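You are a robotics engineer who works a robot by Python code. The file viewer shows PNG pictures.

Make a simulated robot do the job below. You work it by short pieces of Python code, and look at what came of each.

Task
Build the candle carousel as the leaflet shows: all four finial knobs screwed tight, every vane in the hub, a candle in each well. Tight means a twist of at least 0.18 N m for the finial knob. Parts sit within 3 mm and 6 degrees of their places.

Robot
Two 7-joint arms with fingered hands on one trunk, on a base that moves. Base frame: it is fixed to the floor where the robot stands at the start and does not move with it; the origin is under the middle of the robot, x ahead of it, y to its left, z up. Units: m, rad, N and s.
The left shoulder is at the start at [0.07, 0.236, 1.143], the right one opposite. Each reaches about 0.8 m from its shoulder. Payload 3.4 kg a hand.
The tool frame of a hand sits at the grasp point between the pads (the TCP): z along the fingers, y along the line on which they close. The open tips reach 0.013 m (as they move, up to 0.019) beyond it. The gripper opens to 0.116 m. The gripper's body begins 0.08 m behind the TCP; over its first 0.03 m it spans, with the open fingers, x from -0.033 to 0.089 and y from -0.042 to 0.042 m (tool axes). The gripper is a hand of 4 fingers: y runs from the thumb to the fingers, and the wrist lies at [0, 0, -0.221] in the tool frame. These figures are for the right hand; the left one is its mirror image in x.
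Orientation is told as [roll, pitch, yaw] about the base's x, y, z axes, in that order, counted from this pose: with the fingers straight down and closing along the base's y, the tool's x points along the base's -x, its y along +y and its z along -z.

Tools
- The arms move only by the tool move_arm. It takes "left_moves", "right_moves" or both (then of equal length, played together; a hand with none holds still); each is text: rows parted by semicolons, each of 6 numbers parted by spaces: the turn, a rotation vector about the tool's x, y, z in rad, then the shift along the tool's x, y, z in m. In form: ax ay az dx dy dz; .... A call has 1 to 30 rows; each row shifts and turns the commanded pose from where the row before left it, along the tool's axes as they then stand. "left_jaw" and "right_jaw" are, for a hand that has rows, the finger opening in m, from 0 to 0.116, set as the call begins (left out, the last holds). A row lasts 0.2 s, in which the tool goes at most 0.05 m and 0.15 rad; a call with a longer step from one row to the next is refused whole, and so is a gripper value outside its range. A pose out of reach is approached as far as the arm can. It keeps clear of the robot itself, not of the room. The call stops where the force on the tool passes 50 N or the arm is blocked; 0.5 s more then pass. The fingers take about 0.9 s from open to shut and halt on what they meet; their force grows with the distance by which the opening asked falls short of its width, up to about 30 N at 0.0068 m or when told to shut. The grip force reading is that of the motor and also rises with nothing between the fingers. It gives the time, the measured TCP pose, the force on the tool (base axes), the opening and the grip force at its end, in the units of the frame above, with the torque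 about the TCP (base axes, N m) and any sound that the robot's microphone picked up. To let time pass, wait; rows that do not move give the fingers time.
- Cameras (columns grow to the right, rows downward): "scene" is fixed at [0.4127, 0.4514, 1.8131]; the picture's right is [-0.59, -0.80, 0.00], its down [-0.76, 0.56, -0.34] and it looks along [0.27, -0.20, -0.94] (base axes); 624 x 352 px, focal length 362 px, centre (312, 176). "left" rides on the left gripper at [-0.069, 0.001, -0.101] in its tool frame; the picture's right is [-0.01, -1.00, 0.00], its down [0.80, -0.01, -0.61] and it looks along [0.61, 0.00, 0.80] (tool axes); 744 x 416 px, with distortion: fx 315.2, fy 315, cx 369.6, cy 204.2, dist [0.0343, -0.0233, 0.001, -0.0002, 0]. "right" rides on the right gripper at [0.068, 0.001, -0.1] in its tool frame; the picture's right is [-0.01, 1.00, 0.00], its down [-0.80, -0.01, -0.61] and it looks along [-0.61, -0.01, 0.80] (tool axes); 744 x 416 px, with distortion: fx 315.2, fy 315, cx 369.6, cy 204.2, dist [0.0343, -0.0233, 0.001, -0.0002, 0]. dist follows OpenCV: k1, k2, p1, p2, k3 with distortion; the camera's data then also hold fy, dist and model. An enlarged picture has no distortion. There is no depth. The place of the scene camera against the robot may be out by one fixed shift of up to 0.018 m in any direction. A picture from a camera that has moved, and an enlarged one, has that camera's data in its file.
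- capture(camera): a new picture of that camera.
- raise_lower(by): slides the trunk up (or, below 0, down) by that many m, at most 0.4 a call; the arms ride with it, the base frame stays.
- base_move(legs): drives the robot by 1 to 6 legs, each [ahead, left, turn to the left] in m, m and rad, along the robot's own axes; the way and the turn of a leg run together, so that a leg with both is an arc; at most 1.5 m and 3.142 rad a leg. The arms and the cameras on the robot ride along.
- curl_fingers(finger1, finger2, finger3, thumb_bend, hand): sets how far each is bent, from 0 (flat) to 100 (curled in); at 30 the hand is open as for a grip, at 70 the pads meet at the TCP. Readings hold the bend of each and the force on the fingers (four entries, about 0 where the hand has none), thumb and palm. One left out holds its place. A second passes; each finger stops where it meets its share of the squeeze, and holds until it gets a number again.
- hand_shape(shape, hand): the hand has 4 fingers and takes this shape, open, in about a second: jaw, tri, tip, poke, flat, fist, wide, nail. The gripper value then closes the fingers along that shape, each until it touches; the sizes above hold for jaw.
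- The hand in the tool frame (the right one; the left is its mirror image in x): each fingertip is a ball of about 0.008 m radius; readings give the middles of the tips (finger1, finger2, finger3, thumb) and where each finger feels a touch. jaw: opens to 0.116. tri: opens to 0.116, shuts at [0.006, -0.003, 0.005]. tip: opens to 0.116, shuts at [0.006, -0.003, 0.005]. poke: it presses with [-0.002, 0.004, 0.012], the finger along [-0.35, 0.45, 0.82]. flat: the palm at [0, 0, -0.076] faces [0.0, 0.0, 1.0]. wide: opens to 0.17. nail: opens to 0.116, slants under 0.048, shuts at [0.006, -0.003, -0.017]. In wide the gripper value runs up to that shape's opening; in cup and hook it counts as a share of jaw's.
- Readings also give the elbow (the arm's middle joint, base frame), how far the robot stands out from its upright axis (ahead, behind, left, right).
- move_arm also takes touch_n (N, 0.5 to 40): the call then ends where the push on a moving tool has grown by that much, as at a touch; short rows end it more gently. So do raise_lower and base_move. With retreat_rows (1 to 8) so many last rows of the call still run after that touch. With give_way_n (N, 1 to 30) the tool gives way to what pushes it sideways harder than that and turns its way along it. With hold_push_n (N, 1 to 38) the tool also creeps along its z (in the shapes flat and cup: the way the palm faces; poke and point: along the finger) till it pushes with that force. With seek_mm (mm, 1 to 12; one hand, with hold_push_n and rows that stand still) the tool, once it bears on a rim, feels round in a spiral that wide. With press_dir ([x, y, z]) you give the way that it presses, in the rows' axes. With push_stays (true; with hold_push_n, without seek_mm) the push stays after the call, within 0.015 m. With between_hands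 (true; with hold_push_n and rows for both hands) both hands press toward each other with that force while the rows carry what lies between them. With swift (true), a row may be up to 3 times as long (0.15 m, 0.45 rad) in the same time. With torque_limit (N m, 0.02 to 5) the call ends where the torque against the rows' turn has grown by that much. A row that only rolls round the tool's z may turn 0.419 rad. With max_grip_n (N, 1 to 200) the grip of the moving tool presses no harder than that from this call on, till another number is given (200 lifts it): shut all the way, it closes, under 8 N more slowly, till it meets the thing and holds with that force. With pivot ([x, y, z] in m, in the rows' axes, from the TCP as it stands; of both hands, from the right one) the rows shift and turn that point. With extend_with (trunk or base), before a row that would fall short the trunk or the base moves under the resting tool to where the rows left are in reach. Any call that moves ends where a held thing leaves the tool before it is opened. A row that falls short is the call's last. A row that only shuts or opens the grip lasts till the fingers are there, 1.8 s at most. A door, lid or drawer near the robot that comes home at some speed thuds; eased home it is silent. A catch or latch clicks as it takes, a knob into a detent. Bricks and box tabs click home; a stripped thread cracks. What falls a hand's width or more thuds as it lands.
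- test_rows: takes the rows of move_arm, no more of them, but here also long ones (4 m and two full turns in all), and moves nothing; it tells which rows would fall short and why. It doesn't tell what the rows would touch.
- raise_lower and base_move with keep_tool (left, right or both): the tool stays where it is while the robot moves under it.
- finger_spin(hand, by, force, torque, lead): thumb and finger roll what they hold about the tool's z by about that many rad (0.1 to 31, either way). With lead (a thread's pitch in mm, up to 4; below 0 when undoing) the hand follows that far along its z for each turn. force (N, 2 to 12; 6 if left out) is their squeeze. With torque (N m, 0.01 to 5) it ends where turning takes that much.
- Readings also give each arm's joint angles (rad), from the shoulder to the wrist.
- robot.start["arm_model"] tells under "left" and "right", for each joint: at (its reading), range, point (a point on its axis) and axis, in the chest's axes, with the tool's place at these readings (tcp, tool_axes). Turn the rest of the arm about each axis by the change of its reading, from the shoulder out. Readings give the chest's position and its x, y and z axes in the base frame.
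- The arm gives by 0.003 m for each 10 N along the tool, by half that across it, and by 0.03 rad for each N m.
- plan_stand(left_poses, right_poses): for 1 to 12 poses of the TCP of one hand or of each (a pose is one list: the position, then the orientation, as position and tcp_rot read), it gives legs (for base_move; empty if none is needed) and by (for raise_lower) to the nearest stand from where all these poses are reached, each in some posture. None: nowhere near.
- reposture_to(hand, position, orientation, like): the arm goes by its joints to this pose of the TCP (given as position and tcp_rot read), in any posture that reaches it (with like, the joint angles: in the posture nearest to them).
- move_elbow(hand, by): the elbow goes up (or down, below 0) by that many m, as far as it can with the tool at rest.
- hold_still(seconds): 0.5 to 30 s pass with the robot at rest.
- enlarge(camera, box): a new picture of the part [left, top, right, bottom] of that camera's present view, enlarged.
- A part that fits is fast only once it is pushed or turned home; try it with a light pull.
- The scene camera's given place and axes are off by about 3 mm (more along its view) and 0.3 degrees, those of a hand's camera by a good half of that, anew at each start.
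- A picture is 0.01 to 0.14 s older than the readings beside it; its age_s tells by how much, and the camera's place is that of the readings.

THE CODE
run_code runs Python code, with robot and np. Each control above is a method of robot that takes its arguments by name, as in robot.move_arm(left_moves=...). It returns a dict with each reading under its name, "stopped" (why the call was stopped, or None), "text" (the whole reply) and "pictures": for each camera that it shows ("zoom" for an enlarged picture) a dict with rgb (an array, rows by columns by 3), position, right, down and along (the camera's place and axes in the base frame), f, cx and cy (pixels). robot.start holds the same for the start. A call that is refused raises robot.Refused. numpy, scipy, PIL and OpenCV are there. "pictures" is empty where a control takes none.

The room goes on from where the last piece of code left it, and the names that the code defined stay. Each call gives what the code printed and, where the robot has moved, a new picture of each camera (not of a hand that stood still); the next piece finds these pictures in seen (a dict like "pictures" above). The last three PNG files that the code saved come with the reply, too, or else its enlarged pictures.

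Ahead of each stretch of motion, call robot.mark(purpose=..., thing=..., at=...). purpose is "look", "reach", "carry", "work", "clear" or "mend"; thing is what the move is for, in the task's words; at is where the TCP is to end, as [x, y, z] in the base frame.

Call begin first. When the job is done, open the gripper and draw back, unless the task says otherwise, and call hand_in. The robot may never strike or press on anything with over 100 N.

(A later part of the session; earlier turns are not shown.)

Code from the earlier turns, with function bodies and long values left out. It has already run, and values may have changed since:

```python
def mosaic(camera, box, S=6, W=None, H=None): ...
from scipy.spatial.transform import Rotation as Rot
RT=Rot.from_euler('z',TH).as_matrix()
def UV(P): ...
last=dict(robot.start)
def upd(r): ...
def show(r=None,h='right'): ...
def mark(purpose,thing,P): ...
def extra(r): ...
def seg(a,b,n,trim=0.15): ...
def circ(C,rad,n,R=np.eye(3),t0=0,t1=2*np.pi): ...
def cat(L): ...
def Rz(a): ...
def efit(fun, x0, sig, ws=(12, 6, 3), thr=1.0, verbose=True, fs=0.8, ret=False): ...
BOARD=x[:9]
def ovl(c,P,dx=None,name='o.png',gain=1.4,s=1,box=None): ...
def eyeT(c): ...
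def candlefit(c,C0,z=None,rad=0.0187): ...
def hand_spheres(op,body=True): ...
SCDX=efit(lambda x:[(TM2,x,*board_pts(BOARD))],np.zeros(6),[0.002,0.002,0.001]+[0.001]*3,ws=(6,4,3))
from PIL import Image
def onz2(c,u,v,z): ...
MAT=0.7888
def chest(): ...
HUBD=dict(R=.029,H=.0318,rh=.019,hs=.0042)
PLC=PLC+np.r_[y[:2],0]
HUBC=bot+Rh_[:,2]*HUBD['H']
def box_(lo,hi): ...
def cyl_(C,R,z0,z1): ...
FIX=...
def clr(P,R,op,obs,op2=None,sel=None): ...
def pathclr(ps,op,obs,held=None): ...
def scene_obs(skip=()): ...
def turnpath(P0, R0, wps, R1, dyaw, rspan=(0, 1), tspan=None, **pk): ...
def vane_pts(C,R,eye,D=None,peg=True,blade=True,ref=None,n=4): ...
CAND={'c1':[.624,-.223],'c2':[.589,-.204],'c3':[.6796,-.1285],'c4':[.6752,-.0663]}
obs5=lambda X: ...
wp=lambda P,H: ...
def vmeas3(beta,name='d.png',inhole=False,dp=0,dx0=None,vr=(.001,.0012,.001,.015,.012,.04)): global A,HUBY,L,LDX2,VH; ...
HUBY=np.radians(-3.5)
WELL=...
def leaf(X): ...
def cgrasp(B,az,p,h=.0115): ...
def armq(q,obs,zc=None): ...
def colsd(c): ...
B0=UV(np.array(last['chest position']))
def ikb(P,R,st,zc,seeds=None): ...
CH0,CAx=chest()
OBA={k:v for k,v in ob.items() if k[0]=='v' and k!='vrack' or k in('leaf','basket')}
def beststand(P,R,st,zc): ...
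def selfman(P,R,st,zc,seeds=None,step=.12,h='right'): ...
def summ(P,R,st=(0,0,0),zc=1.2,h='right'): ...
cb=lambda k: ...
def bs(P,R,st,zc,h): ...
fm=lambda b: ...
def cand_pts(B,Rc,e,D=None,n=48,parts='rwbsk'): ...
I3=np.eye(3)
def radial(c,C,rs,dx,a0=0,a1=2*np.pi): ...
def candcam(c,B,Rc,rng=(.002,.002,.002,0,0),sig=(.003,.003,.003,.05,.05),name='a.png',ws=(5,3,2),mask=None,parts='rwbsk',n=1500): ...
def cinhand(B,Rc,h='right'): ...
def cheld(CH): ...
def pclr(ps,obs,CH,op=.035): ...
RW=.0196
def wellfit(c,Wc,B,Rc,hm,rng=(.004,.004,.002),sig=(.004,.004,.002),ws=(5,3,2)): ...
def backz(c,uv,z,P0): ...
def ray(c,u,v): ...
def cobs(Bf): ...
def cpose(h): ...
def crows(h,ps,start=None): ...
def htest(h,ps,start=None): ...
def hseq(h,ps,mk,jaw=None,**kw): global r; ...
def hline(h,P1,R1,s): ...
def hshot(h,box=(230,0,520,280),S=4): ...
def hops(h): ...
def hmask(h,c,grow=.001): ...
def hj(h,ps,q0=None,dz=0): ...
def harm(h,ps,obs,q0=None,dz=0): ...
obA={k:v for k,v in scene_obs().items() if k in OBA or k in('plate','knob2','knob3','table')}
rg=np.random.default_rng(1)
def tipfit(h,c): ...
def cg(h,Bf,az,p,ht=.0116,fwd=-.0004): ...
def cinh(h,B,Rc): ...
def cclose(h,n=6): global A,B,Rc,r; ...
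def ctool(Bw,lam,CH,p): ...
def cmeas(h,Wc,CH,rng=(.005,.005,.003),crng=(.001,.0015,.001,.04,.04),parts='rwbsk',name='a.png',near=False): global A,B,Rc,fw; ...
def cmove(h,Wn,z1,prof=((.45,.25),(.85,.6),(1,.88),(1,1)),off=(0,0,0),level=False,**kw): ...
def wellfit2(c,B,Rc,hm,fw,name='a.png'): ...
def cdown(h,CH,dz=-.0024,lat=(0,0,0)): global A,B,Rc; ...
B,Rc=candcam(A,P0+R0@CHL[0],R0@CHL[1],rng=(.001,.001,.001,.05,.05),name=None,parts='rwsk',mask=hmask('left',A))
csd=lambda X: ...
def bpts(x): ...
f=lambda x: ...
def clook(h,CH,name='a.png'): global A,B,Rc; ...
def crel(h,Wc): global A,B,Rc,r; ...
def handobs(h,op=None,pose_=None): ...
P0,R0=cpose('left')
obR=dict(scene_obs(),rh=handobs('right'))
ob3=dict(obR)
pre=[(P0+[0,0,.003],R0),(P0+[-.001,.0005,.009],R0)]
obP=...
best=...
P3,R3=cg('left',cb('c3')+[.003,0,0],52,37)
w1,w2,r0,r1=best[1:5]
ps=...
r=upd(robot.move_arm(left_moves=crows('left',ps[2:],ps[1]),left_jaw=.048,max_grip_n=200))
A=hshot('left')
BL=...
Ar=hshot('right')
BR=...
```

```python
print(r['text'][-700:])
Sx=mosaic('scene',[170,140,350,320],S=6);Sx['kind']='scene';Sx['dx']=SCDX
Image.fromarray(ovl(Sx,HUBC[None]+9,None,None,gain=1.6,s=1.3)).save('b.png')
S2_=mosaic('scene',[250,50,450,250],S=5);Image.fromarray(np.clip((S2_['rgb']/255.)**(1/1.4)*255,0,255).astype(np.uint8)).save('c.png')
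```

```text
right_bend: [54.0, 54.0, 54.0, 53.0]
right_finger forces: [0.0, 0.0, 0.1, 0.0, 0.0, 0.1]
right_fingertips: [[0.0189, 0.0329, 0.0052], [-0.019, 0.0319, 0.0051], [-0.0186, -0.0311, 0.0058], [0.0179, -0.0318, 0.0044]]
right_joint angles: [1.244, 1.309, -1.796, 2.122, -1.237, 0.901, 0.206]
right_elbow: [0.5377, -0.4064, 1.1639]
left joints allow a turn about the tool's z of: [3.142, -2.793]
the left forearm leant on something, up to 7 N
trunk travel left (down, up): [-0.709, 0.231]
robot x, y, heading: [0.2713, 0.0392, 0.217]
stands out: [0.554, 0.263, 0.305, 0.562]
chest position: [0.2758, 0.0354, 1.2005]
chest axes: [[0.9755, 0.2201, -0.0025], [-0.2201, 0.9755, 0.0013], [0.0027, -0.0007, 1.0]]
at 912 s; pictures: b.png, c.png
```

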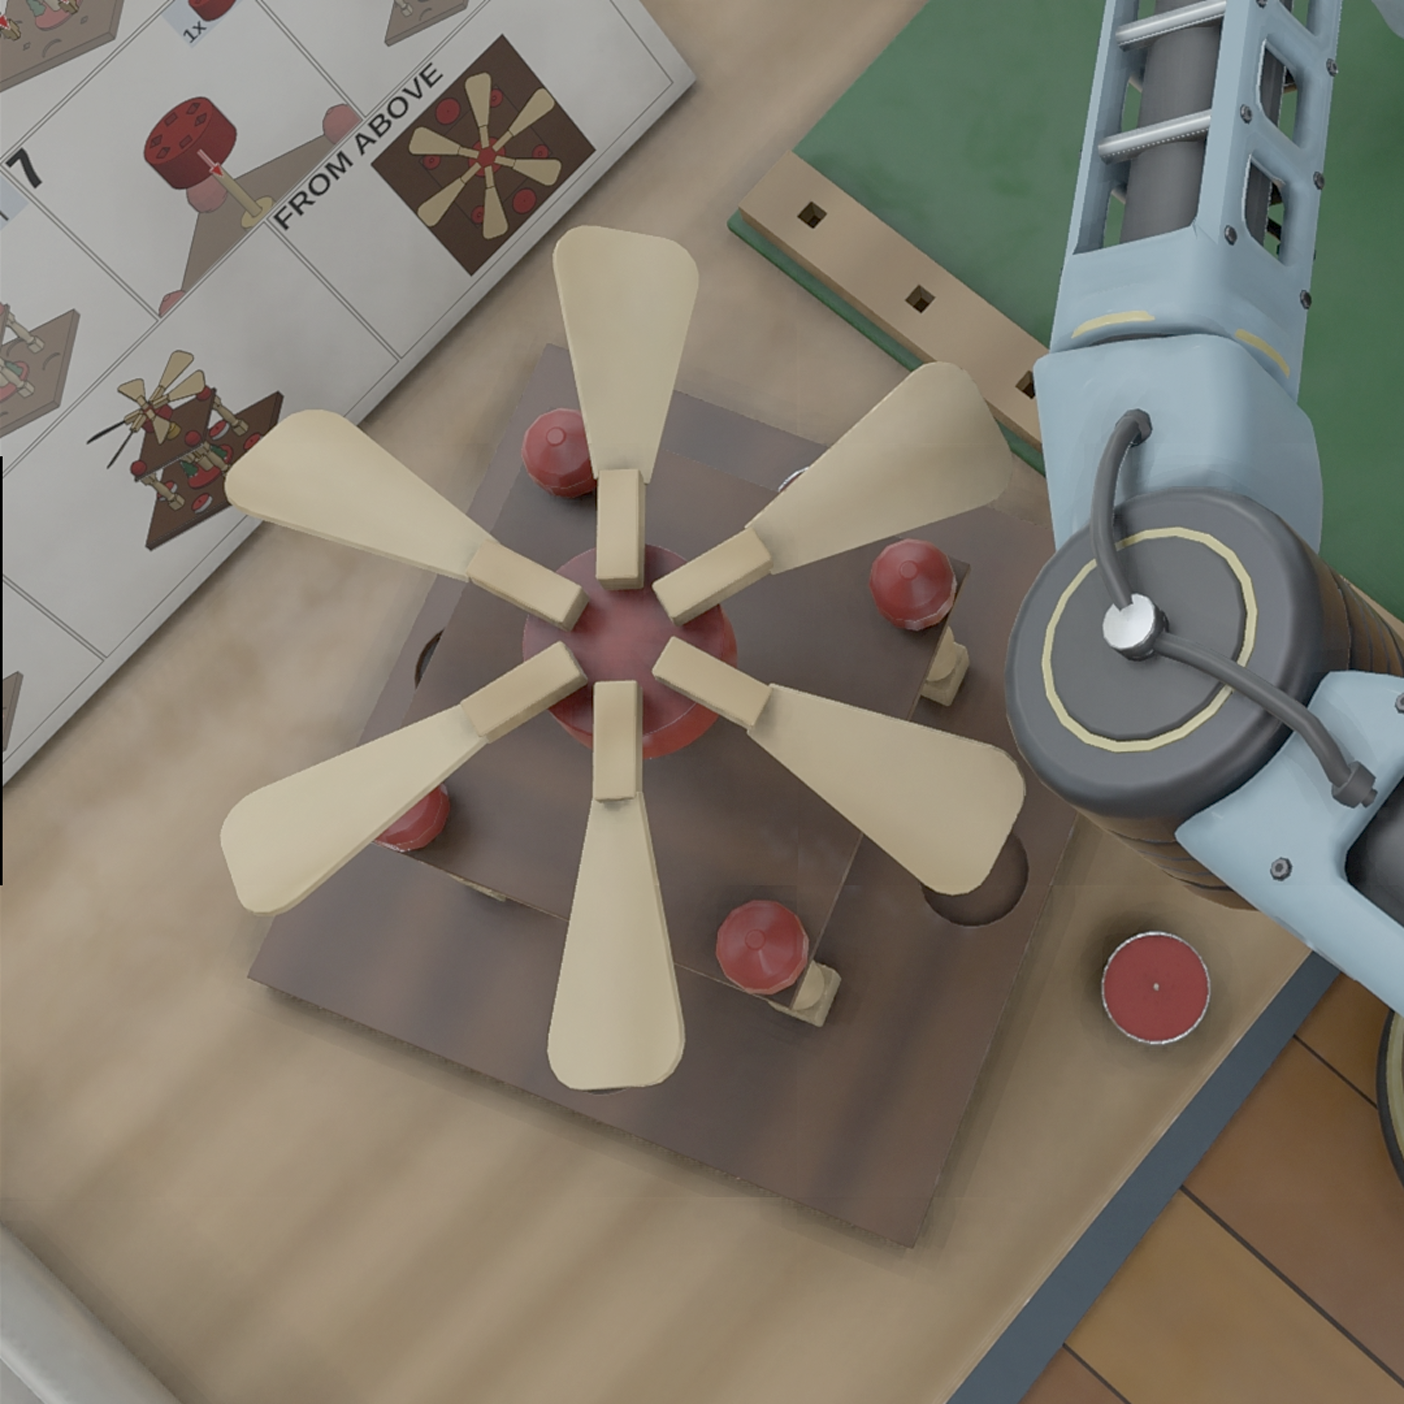

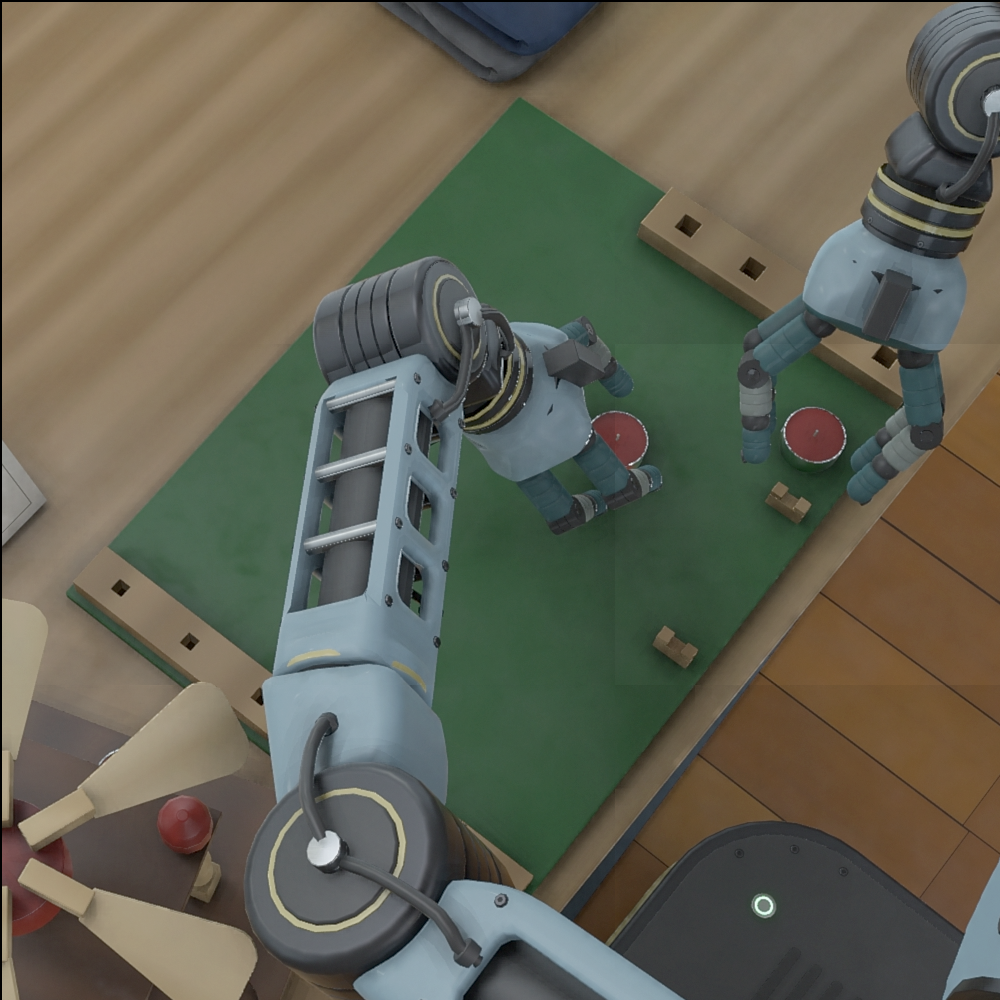

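```python
import time, inspect
from PIL import Image
r=robot.capture(camera='scene')
p=r['pictures']['scene']
Image.fromarray(p['rgb']).resize((1248,704),Image.LANCZOS).save('a.png')
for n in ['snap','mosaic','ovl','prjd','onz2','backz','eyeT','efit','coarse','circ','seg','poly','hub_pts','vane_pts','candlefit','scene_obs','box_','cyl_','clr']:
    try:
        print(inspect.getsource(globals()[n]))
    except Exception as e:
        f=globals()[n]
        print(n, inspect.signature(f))
print(SCDX, BOARD, WELL, HUBC, HUBY, PLC, CAND)
```

```text
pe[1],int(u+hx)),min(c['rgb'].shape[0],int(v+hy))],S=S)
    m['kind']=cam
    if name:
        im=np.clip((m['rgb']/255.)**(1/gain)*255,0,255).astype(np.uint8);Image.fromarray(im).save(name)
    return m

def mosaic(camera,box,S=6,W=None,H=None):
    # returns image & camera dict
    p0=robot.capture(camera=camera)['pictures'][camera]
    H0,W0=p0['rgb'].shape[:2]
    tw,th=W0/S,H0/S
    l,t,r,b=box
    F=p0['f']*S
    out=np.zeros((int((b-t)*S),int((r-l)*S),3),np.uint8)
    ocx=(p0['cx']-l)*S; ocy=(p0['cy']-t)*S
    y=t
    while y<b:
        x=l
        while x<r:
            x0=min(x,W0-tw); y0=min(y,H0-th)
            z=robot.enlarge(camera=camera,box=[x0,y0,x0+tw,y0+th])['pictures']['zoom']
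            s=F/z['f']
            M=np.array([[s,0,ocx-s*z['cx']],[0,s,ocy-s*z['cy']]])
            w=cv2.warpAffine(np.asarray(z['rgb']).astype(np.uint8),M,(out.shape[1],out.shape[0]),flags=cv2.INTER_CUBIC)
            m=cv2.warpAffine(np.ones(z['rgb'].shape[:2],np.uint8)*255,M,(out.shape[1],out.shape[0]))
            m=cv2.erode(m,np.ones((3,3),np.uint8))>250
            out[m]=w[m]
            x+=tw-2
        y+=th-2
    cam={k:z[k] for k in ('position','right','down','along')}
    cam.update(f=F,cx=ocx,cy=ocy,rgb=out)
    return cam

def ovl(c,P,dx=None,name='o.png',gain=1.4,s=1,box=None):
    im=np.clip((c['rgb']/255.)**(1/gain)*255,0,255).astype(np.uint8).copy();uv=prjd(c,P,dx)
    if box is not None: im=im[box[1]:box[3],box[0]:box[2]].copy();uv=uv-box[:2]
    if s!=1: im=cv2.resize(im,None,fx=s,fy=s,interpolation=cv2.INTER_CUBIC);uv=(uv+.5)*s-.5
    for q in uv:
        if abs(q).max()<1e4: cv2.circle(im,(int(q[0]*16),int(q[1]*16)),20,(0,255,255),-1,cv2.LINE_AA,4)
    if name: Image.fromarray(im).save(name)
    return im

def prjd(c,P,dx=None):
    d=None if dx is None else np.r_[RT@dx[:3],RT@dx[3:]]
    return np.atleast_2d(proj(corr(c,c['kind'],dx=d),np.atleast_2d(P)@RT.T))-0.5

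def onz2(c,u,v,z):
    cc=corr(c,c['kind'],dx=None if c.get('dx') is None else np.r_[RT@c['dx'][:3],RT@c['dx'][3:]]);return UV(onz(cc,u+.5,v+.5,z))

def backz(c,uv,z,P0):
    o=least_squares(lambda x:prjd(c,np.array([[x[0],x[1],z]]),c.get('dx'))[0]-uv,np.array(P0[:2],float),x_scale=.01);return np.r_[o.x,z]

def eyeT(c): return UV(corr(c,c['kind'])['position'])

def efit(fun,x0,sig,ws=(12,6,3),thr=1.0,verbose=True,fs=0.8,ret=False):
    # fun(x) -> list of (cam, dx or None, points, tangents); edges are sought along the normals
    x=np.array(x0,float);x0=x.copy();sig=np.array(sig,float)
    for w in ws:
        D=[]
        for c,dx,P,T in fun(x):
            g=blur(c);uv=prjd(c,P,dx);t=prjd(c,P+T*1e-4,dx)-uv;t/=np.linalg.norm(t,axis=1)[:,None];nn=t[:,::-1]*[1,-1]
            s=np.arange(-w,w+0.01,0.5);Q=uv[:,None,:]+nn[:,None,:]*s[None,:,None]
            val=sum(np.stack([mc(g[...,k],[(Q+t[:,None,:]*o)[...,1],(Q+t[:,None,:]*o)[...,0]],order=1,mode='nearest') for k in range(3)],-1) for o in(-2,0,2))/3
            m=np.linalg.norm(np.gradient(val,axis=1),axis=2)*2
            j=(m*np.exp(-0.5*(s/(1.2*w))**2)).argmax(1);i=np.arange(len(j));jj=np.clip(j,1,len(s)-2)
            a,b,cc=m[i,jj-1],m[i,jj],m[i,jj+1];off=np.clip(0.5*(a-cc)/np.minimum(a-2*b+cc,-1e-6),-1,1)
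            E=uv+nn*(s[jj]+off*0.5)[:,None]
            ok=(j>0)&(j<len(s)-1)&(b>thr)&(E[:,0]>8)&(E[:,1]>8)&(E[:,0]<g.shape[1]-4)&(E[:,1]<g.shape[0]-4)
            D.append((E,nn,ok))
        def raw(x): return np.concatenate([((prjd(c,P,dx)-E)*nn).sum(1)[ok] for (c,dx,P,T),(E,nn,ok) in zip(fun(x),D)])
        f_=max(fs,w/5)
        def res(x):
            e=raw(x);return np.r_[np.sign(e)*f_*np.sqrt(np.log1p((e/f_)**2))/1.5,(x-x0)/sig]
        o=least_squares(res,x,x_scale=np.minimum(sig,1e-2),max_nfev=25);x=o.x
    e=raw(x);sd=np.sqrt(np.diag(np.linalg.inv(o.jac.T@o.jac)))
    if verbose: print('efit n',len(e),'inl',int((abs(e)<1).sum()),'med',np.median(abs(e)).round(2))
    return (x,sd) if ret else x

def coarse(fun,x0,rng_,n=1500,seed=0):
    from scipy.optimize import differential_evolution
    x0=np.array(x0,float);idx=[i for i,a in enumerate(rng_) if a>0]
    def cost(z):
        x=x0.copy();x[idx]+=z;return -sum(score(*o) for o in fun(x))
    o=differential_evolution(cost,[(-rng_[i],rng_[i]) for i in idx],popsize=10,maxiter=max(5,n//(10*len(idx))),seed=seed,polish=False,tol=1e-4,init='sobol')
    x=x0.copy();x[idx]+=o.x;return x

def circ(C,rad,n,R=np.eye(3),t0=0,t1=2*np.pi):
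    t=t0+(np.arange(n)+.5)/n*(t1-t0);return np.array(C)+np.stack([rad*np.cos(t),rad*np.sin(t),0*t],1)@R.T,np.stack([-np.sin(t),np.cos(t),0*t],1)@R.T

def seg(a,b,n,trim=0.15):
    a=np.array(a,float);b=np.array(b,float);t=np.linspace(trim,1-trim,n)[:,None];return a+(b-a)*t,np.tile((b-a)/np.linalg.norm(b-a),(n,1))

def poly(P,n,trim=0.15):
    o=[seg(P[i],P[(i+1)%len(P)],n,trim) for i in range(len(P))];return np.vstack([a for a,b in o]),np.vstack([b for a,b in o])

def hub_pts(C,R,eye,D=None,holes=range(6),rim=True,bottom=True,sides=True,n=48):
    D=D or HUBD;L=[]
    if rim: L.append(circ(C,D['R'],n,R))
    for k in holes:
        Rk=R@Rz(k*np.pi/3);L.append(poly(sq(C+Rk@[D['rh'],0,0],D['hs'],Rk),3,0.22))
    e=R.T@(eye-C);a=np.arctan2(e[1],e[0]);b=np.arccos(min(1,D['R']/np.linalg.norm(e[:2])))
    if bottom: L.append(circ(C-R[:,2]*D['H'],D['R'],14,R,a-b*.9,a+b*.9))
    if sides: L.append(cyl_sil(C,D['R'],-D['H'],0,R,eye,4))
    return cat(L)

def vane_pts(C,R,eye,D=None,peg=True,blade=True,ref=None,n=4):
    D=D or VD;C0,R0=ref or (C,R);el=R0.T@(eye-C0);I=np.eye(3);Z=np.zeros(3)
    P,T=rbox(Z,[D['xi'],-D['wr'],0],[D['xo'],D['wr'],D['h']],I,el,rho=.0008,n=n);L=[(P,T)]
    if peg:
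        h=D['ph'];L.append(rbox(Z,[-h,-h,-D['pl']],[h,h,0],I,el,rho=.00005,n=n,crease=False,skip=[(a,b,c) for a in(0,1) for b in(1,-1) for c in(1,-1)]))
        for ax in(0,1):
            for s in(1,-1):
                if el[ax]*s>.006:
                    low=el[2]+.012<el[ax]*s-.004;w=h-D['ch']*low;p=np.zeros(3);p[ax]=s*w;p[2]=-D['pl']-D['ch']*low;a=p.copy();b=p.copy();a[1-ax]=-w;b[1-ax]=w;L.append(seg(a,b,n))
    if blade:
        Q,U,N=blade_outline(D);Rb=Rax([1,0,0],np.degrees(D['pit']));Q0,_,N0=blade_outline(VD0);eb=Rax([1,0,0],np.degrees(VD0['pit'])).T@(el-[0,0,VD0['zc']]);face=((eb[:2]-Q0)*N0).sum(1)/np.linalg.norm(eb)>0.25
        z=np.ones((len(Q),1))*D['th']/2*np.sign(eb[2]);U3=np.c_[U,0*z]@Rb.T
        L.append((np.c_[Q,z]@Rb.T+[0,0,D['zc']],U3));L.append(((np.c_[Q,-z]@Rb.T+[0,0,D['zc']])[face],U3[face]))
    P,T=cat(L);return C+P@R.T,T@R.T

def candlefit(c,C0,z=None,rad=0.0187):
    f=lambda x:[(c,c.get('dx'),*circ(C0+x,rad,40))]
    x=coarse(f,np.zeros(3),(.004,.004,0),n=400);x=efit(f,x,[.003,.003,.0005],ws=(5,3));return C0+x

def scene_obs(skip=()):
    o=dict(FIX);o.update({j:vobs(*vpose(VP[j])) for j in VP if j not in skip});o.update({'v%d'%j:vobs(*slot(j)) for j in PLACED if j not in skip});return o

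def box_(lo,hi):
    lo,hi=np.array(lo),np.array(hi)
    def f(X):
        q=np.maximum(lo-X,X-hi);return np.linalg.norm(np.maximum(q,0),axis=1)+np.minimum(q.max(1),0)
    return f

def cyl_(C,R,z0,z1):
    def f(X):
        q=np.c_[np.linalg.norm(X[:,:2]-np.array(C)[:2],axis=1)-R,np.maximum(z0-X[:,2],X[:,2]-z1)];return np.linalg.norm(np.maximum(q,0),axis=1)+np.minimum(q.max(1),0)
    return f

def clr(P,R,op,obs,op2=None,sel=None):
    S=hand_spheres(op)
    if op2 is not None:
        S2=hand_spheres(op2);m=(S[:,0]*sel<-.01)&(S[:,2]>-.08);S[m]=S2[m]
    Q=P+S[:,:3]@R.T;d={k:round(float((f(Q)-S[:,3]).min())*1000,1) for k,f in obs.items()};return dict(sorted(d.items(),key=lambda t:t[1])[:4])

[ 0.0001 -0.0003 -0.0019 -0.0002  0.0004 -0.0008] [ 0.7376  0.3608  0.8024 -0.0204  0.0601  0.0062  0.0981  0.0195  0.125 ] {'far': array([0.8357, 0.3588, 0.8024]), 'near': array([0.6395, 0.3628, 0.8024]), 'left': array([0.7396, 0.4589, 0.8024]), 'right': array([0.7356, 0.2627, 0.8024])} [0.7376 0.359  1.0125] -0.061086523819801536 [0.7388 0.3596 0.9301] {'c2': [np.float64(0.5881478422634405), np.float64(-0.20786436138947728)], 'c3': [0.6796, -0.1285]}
at 912 s; pictures: a.png
```

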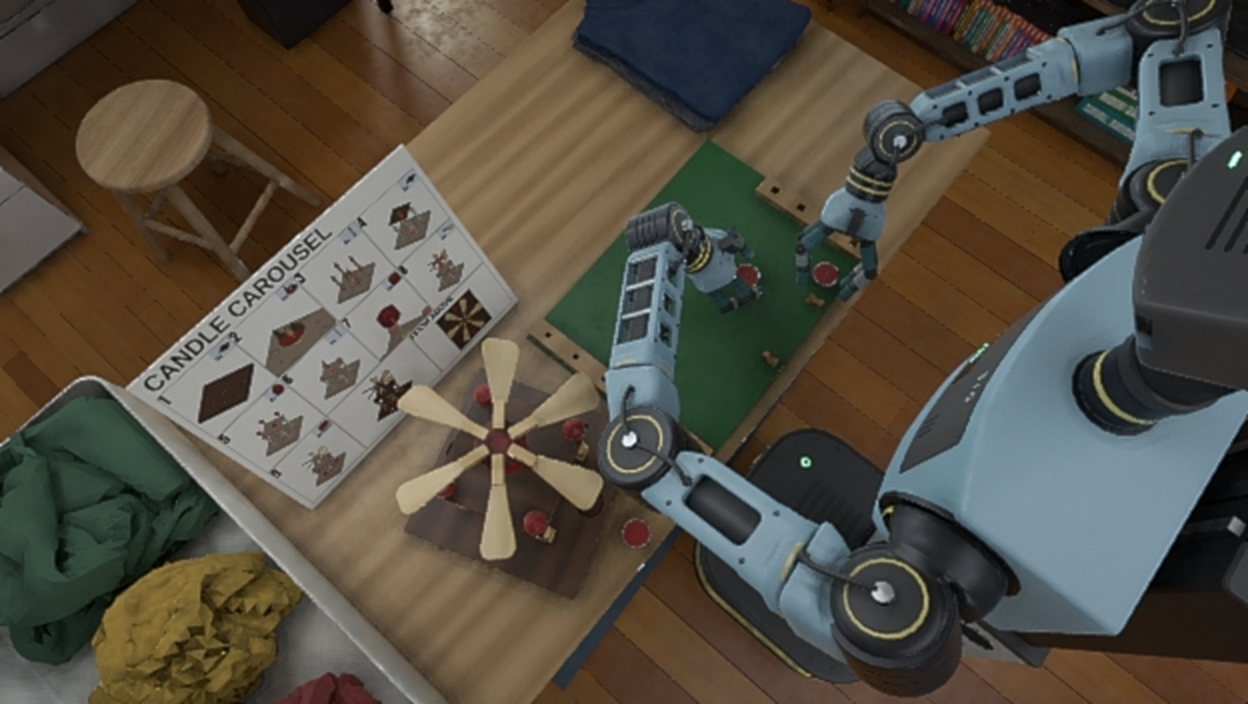

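```python
SC=mosaic('scene',[180,150,350,310],S=6);SC['kind']='scene';SC['dx']=SCDX
im=np.clip((SC['rgb']/255.)**(1/1.5)*255,0,255).astype(np.uint8);Image.fromarray(im).save('a.png')
SM=mosaic('scene',[255,55,455,245],S=6);SM['kind']='scene';SM['dx']=SCDX
im=np.clip((SM['rgb']/255.)**(1/1.3)*255,0,255).astype(np.uint8);Image.fromarray(im).save('b.png')
S0p=robot.start['pictures']['scene']
Image.fromarray(np.asarray(S0p['rgb']).astype(np.uint8)).resize((1248,704),Image.LANCZOS).save('c.png')
```

```text
at 912 s; pictures: a.png, b.png, c.png
```

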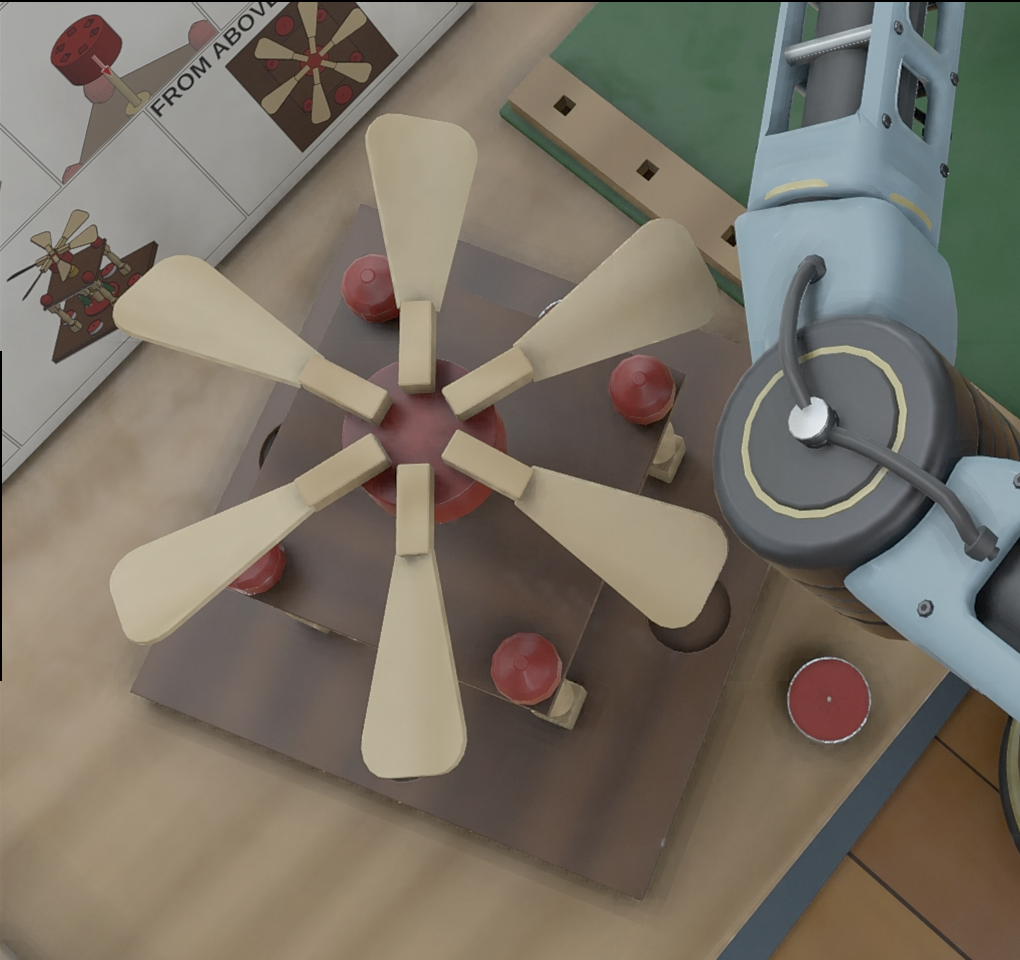

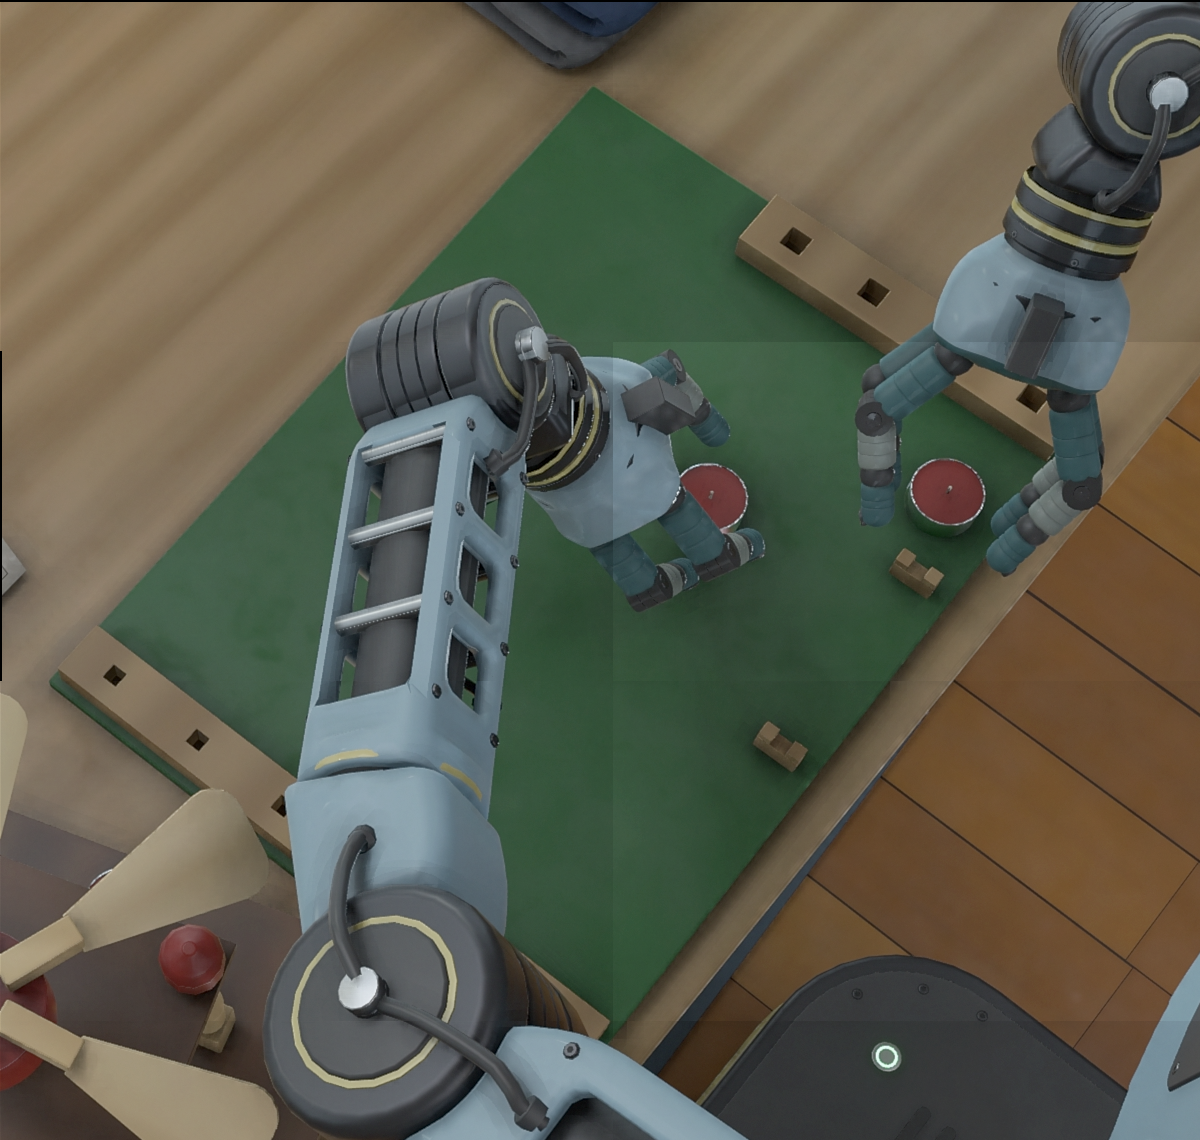

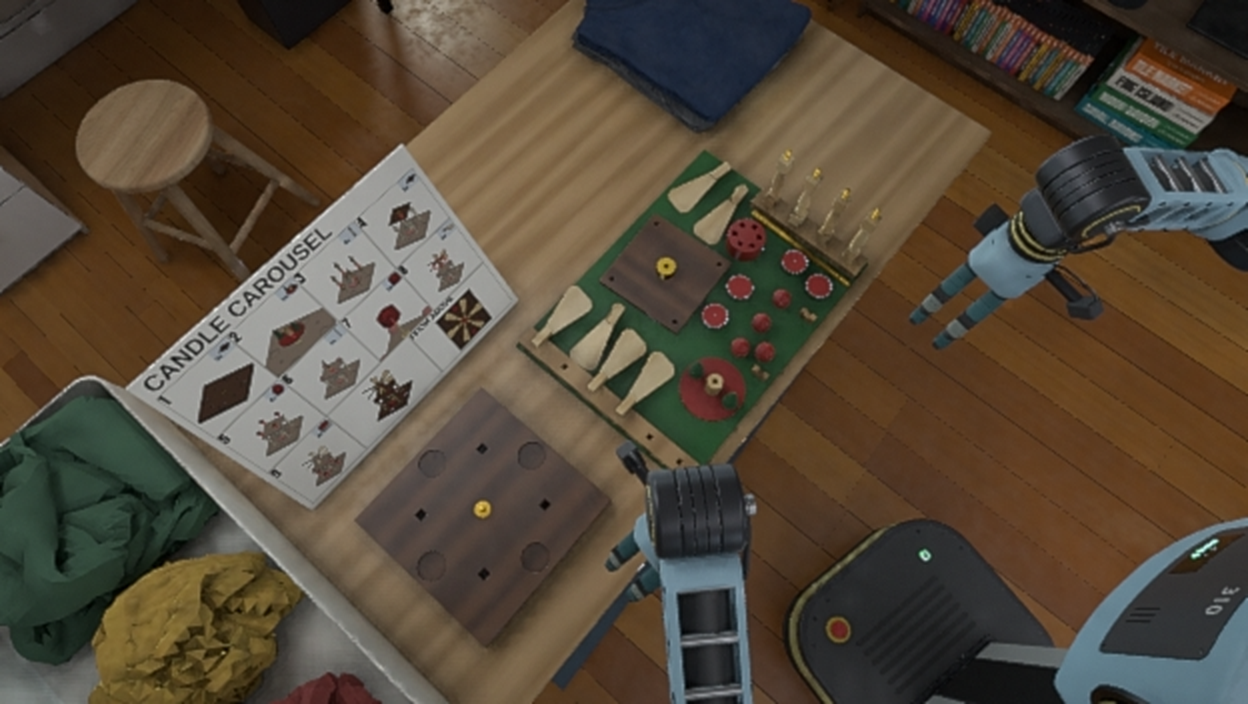

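```python
S0c=dict(S0p);S0c['kind']='scene';S0c['dx']=SCDX
def o2(c,u,v,z): return onz2(c,u,v,z).round(4)
print('start board corners');SB=np.array([o2(S0c,u/2-.25,v/2-.25,.8024) for u,v in((481,389),(611,502),(487,643),(355,520))]);print(SB,SB.mean(0))
print('now board corners',[o2(SC,u,v,.8024) for u,v in((362,205),(131,691),(643,897))])
print('start mat',[o2(S0c,u/2-.25,v/2-.25,.7888) for u,v in((706,150),(517,346))])
print('now mat',[o2(SM,u,v,.7888) for u,v in((593,87),(52,680),(612,1037))])
print('c4',o2(SC,829,700,.781+.015),'c3',o2(SM,712,496,.7888+.015),'c2',o2(SM,947,490,.7888+.015))
print('hub',o2(SC,421,430,1.0125),'near well',o2(SC,689,612,.8024))
print('knobs',[o2(SC,u,v,.955) for u,v in((369,278),(642,385),(526,668))])
print('vane tips',[o2(SC,u,v,1.02) for u,v in((420,114),(700,245),(718,590),(412,778),(120,615),(140,283))])
```

```text
start board corners
[[0.8681 0.2432 0.8024]
 [0.6182 0.2445 0.8024]
 [0.6233 0.4852 0.8024]
 [0.8696 0.4891 0.8024]] [0.7448 0.3655 0.8024]
now board corners [array([0.8913, 0.2207, 0.8024]), array([0.8094, 0.4557, 0.8024]), array([0.5734, 0.3717, 0.8024])]
start mat [array([ 0.8759, -0.2992,  0.7888]), array([0.8785, 0.1583, 0.7888])]
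now mat [array([ 0.888 , -0.3183,  0.7888]), array([0.8776, 0.1372, 0.7888]), array([0.5506, 0.0985, 0.7888])]
c4 [0.5655 0.2536 0.796 ] c3 [ 0.6829 -0.1521  0.8038] c2 [ 0.593  -0.2326  0.8038]
hub [0.734  0.295  1.0125] near well [0.6395 0.2654 0.8024]
knobs [array([0.8099, 0.2596, 0.955 ]), array([0.6945, 0.2208, 0.955 ]), array([0.6544, 0.3335, 0.955 ])]
vane tips [array([0.8186, 0.2048, 1.02  ]), array([0.7001, 0.1746, 1.02  ]), array([0.6095, 0.2688, 1.02  ]), array([0.6487, 0.3877, 1.02  ]), array([0.768 , 0.4146, 1.02  ]), array([0.8524, 0.3232, 1.02  ])]
at 912 s; pictures: none, as the robot has not moved
```

```python
e=eyeT(SC);print('eye',e)
def bpts(x):
    C=np.r_[x[0],x[1],.8024];R_=Rz(x[2]);c=[C+R_@[a*.125,b*.125,0] for a,b in((1,-1),(1,1),(-1,1),(-1,-1))]
    L=[seg(c[1],c[2],20,.05),seg(c[2],c[2]+(c[3]-c[2])*.62,12,.05),seg(c[1],c[1]+(c[0]-c[1])*.15,4),seg(c[1]+(c[0]-c[1])*.38,c[1]+(c[0]-c[1])*.58,4),seg(c[0],c[0]+(c[1]-c[0])*.25,5),seg(c[0]+(c[3]-c[0])*.28,c[0]+(c[3]-c[0])*.52,5)]
    L.append(circ(C+R_@[-.0981,0,0],RW,16,R_,1.9,4.9))
    return cat(L)
f=lambda x:[(SC,SCDX,*bpts(x))]
xb,sd=efit(f,[.7324,.296,np.radians(19.4)],[.005,.005,.03],ws=(8,5,3),ret=True,thr=.5);print(xb,np.degrees(xb[2]),sd)
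def ppts(x):
    C=np.r_[x[0],x[1],x[3]];R_=Rz(x[2]);c=[C+R_@[a*.074,b*.074,0] for a,b in((1,-1),(1,1),(-1,1),(-1,-1))]
    return cat([seg(c[1]+(c[2]-c[1])*.15,c[1]+(c[2]-c[1])*.45,5),seg(c[1]+(c[2]-c[1])*.75,c[1]+(c[2]-c[1])*.85,3),seg(c[2]+(c[3]-c[2])*.15,c[2]+(c[3]-c[2])*.42,5),seg(c[2]+(c[3]-c[2])*.68,c[2]+(c[3]-c[2])*.85,4),seg(c[0]+(c[1]-c[0])*.45,c[0]+(c[1]-c[0])*.75,4),seg(c[0]+(c[3]-c[0])*.35,c[0]+(c[3]-c[0])*.6,4)])
f2=lambda x:[(SC,SCDX,*ppts(x))]
xp,sd=efit(f2,[xb[0],xb[1],xb[2],.930],[.005,.005,.03,.0005],ws=(8,5,3),ret=True,thr=.4);print(xp,np.degrees(xp[2]),sd)
def rpts(x,ks=range(6)):
    C=x[:3];R_=Rot.from_rotvec([x[4],x[5],0]).as_matrix()@Rz(x[3]);L=[]
    for k in ks:
        Rk=R_@Rz(k*np.pi/3);C0=np.array([.734,.295,1.0125]);Rk0=Rz(np.radians(13.3)+k*np.pi/3)
        L.append(vane_pts(C+Rk@[HUBD['rh'],0,0],Rk,e,peg=False,ref=(C0+Rk0@[HUBD['rh'],0,0],Rk0)))
    return cat(L)
f3=lambda x:[(SC,SCDX,*rpts(x))]
xr,sd=efit(f3,[.734,.295,1.0125,np.radians(13.3),0,0],[.005,.005,.003,.05,.03,.03],ws=(10,5,3),ret=True);print(xr,np.degrees(xr[3:]),sd)
ovl(SC,np.r_[bpts(xb)[0],ppts(xp)[0],rpts(xr)[0]],SCDX,'a.png',gain=1.5);
```

```text
eye [0.5133 0.34   1.8135]
efit n 63 inl 45 med 0.54
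[0.7334 0.2966 0.3378] 19.352805191800524 [0.0002 0.0002 0.0017]
efit n 25 inl 13 med 0.83
[0.7338 0.2963 0.3326 0.9301] 19.05733644132258 [0.0003 0.0002 0.0055 0.0005]
efit n 393 inl 214 med 0.93
[ 0.7338  0.2959  1.0136  0.2233 -0.0023  0.0022] [12.7961 -0.1303  0.1233] [0.0003 0.0001 0.001  0.001  0.0051 0.0054]
at 912 s; pictures: a.png
```

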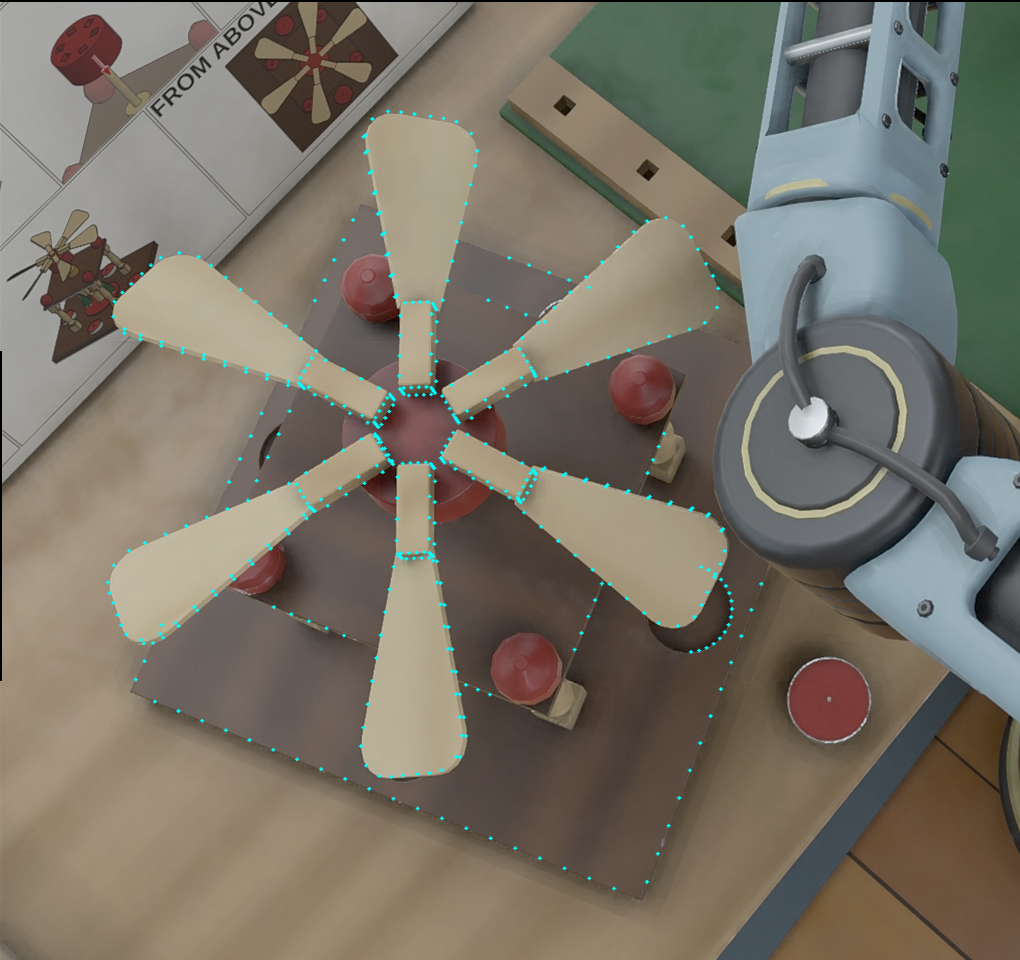

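```python
FIX0=dict(FIX);BOARD0=np.array(BOARD).copy();HUBC0=HUBC.copy();HUBY0=HUBY;WELL0=dict(WELL)
def moved(f,C0,y0,C1,y1):
    Q=Rz(y0-y1);a=np.r_[C0[:2],0];b=np.r_[C1[:2],0]
    return lambda X:f((X-b)@Q.T+a)
def frame_obs(C,yaw):
    o={};R_=Rz(yaw);Z=np.zeros(2);C=np.r_[C[:2],0]
    o['board']=box_([-.125,-.125,.781],[.125,.125,.8024]);o['plate']=box_([-.074,-.074,.921],[.074,.074,.930])
    for i,(a,b) in enumerate(((1,-1),(1,1),(-1,1),(-1,-1))):
        o['col%d'%i]=colsd([a*.0601,b*.0601]);o['knob%d'%i]=cyl_([a*.0601,b*.0601],.016,.93,.959)
    o={k:moved(f,Z,0,C,yaw) for k,f in o.items()}
    for k in('turn','trees','hub'): o[k]=moved(FIX0[k],BOARD0[:2],BOARD0[3],C,yaw)
    return o
def setboard(C,yaw,hy,full=('right',)):
    global BOARD,WELL,HUBC,HUBY,OBA
    BOARD=BOARD0.copy();BOARD[:2]=C[:2];BOARD[3]=yaw;Cb=np.r_[C[:2],.8024]
    WELL={k:Cb+Rz(yaw+np.radians(a))@[.0981,0,0] for k,a in(('far',0),('left',90),('near',180),('right',270))}
    HUBC=np.r_[C[0]+.0003,C[1]-.0006,1.0125];HUBY=hy;FIX.update(frame_obs(C,yaw))
    for k in('wr','wn','wl','wf'): FIX.pop(k,None)
    for k in full: FIX['w'+k[0]]=cobs(WELL[k]-[0,0,.0045])
    o=scene_obs();OBA={k:f for k,f in o.items() if k in('plate','leaf','basket','table') or k[:4]=='knob' or (k[0]=='v' and k!='vrack')}
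setboard(xb,xb[2],xr[3]);print(WELL,list(scene_obs().keys()))
# mat and what is on it
M0=np.array([.8772,-.0705]);M1=np.array([.8828,-.0906])
for k in('mat','vrack','crack','rest1','rest2'): FIX[k]=moved(FIX0[k],M0,0,M1,np.radians(1.6))
for k,C in(('c4',[.5655,.2536,.796]),('c3',[.6829,-.1521,.8038]),('c2',[.593,-.2326,.8038])):
    C=candlefit(SC if k=='c4' else SM,np.array(C));print(k,C);CAND[k]=list(C[:2]);FIX[k]=cobs(np.r_[C[:2],.781 if k=='c4' else MAT])
P=np.r_[circ(WELL['right']+[0,0,.0105],.019,60)[0],circ(WELL['far'],RW,60)[0],circ(WELL['left'],RW,60)[0]]
im=ovl(SC,P,SCDX,None,gain=1.5,s=3,box=[220,220,640,500]);Image.fromarray(im).save('a.png')
for k in('vrack','crack','rest1','rest2','basket','mat'):
    print(k,[c.cell_contents for c in FIX0[k].__closure__])
print(B0,CH0,chest(),UV(chest()[0]))
```

```text
{'far': array([0.8259, 0.3291, 0.8024]), 'left': array([0.7009, 0.3892, 0.8024]), 'near': array([0.6408, 0.2641, 0.8024]), 'right': array([0.7659, 0.2041, 0.8024])} ['mat', 'vrack', 'crack', 'hub', 'plate', 'board', 'knob0', 'col0', 'knob1', 'col1', 'knob2', 'col2', 'knob3', 'col3', 'c2', 'c3', 'leaf', 'turn', 'trees', 'basket', 'table', 'rest1', 'rest2', 'wr', 'v180', 'v240', 'v300', 'v0', 'v120', 'v60']
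efit n 40 inl 33 med 0.44
c4 [0.5667 0.2535 0.796 ]
efit n 35 inl 21 med 0.64
c3 [ 0.6834 -0.1523  0.8038]
efit n 40 inl 33 med 0.31
c2 [ 0.5916 -0.2318  0.8038]
vrack [array([0.885, 0.156, 0.804]), array([0.553, 0.124, 0.78 ])]
crack [array([ 0.757, -0.259,  0.805]), array([ 0.557, -0.294,  0.78 ])]
rest1 [[0.5747, -0.0396], 0.016, 0.78, 0.812]
rest2 [[0.5747, -0.1596], 0.016, 0.78, 0.812]
basket [array([1.2  , 1.   , 0.887]), array([0.5  , 0.566, 0.78 ])]
mat [array([0.89  , 0.165 , 0.7888]), array([ 0.551, -0.3  ,  0.7  ])]
[0.3363 0.3008 1.2024] [0.2594 0.3692 1.2024] (array([0.2758, 0.0354, 1.2005]), array([[ 0.9755, -0.2201,  0.0027],
       [ 0.2201,  0.9755, -0.0007],
       [-0.0025,  0.0013,  1.    ]])) [ 0.2766 -0.028   1.2005]
at 912 s; pictures: a.png
```

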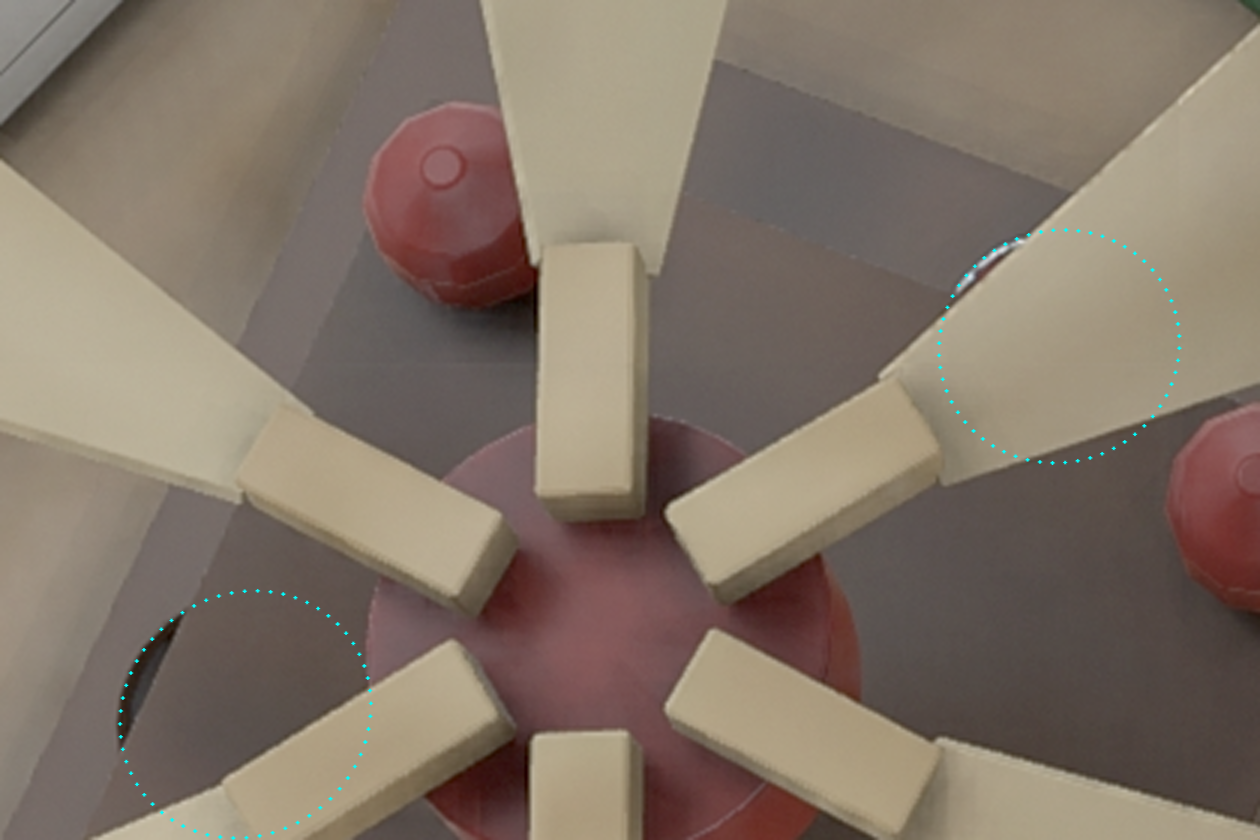

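```python
C_,Ax=chest();hd=np.degrees(np.arctan2(*(RT.T@Ax[:,0])[1::-1]));hd0=np.degrees(np.arctan2(*(RT.T@CAx[:,0])[1::-1]));print(hd,hd0)
ST1=(UV(C_)[0]-B0[0],UV(C_)[1]-B0[1],hd-hd0);print(ST1)
obs=scene_obs();oh={k:f for k,f in obs.items() if k not in('board','table','mat')}
for lam in(158,165,175,185,200,215,230,240):
    P,R_=cg('left',WELL['near'],lam,37);print(lam,clr(P,R_,.046,oh,op2=0,sel=1),'\n   L',summ(P,R_,ST1,1.2,'left'),'\n   R',summ(P,R_,ST1,1.2,'right'))
print(harm('left',[cpose('left')]*2,OBA)[0])
```

```text
-0.38528719031490843 -0.21453636729847378
(np.float64(-0.059683000559045796), np.float64(-0.3288302593197118), np.float64(-0.17075082301643466))
158 {'col2': 8.9, 'plate': 11.5, 'trees': 17.2, 'col3': 17.5} 
   L  + m0.09 arm34 ch170 q[ 1.7  1.6 -2.5  2.3 -2.8  0.5  2.5] 
   R noIK
165 {'col2': 13.5, 'plate': 16.0, 'trees': 16.7, 'col3': 18.6} 
   L noIK 
   R noIK
175 {'trees': 12.8, 'col2': 16.2, 'turn': 19.2, 'plate': 22.2} 
   L noIK 
   R noIK
185 {'trees': 11.5, 'col2': 17.3, 'turn': 19.0, 'col3': 24.6} 
   L noIK 
   R noIK
200 {'trees': 15.0, 'col3': 19.6, 'turn': 20.1, 'col2': 21.9} 
   L noIK 
   R noIK
215 {'trees': 10.8, 'col3': 14.4, 'turn': 18.5, 'plate': 25.6} 
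   L  - m0.09 arm34 ch100 q[ 1.6  1.1 -2.5  2.3 -2.8  1.4 -2.4] 
   R noIK
230 {'col3': 12.4, 'trees': 13.2, 'plate': 16.9, 'turn': 18.6} 
   L  - m0.24 arm21 ch111 q[ 1.4  1.  -2.2  2.3 -2.6  1.6 -2.3] 
   R noIK
240 {'col3': 7.1, 'plate': 10.1, 'trees': 15.2, 'knob3': 15.6} 
   L  - m0.20 arm16 ch124 q[ 1.   1.  -1.7  2.2 -2.7  1.7 -2.4] 
   R  + m0.02 arm52 ch67 q[ 0.9 -0.4 -1.6  1.1 -2.6  0.9  2.1]
{'arm': (14, 'v180'), 'm': 0.5, 'err': 0.0001, 'sv': 0.33, 'svend': 0.33, 'step': 0.0, 'q': array([ 1. ,  0.1, -1.4,  1.1, -1.4,  1.2,  0.2])}
at 912 s; pictures: none, as the robot has not moved
```

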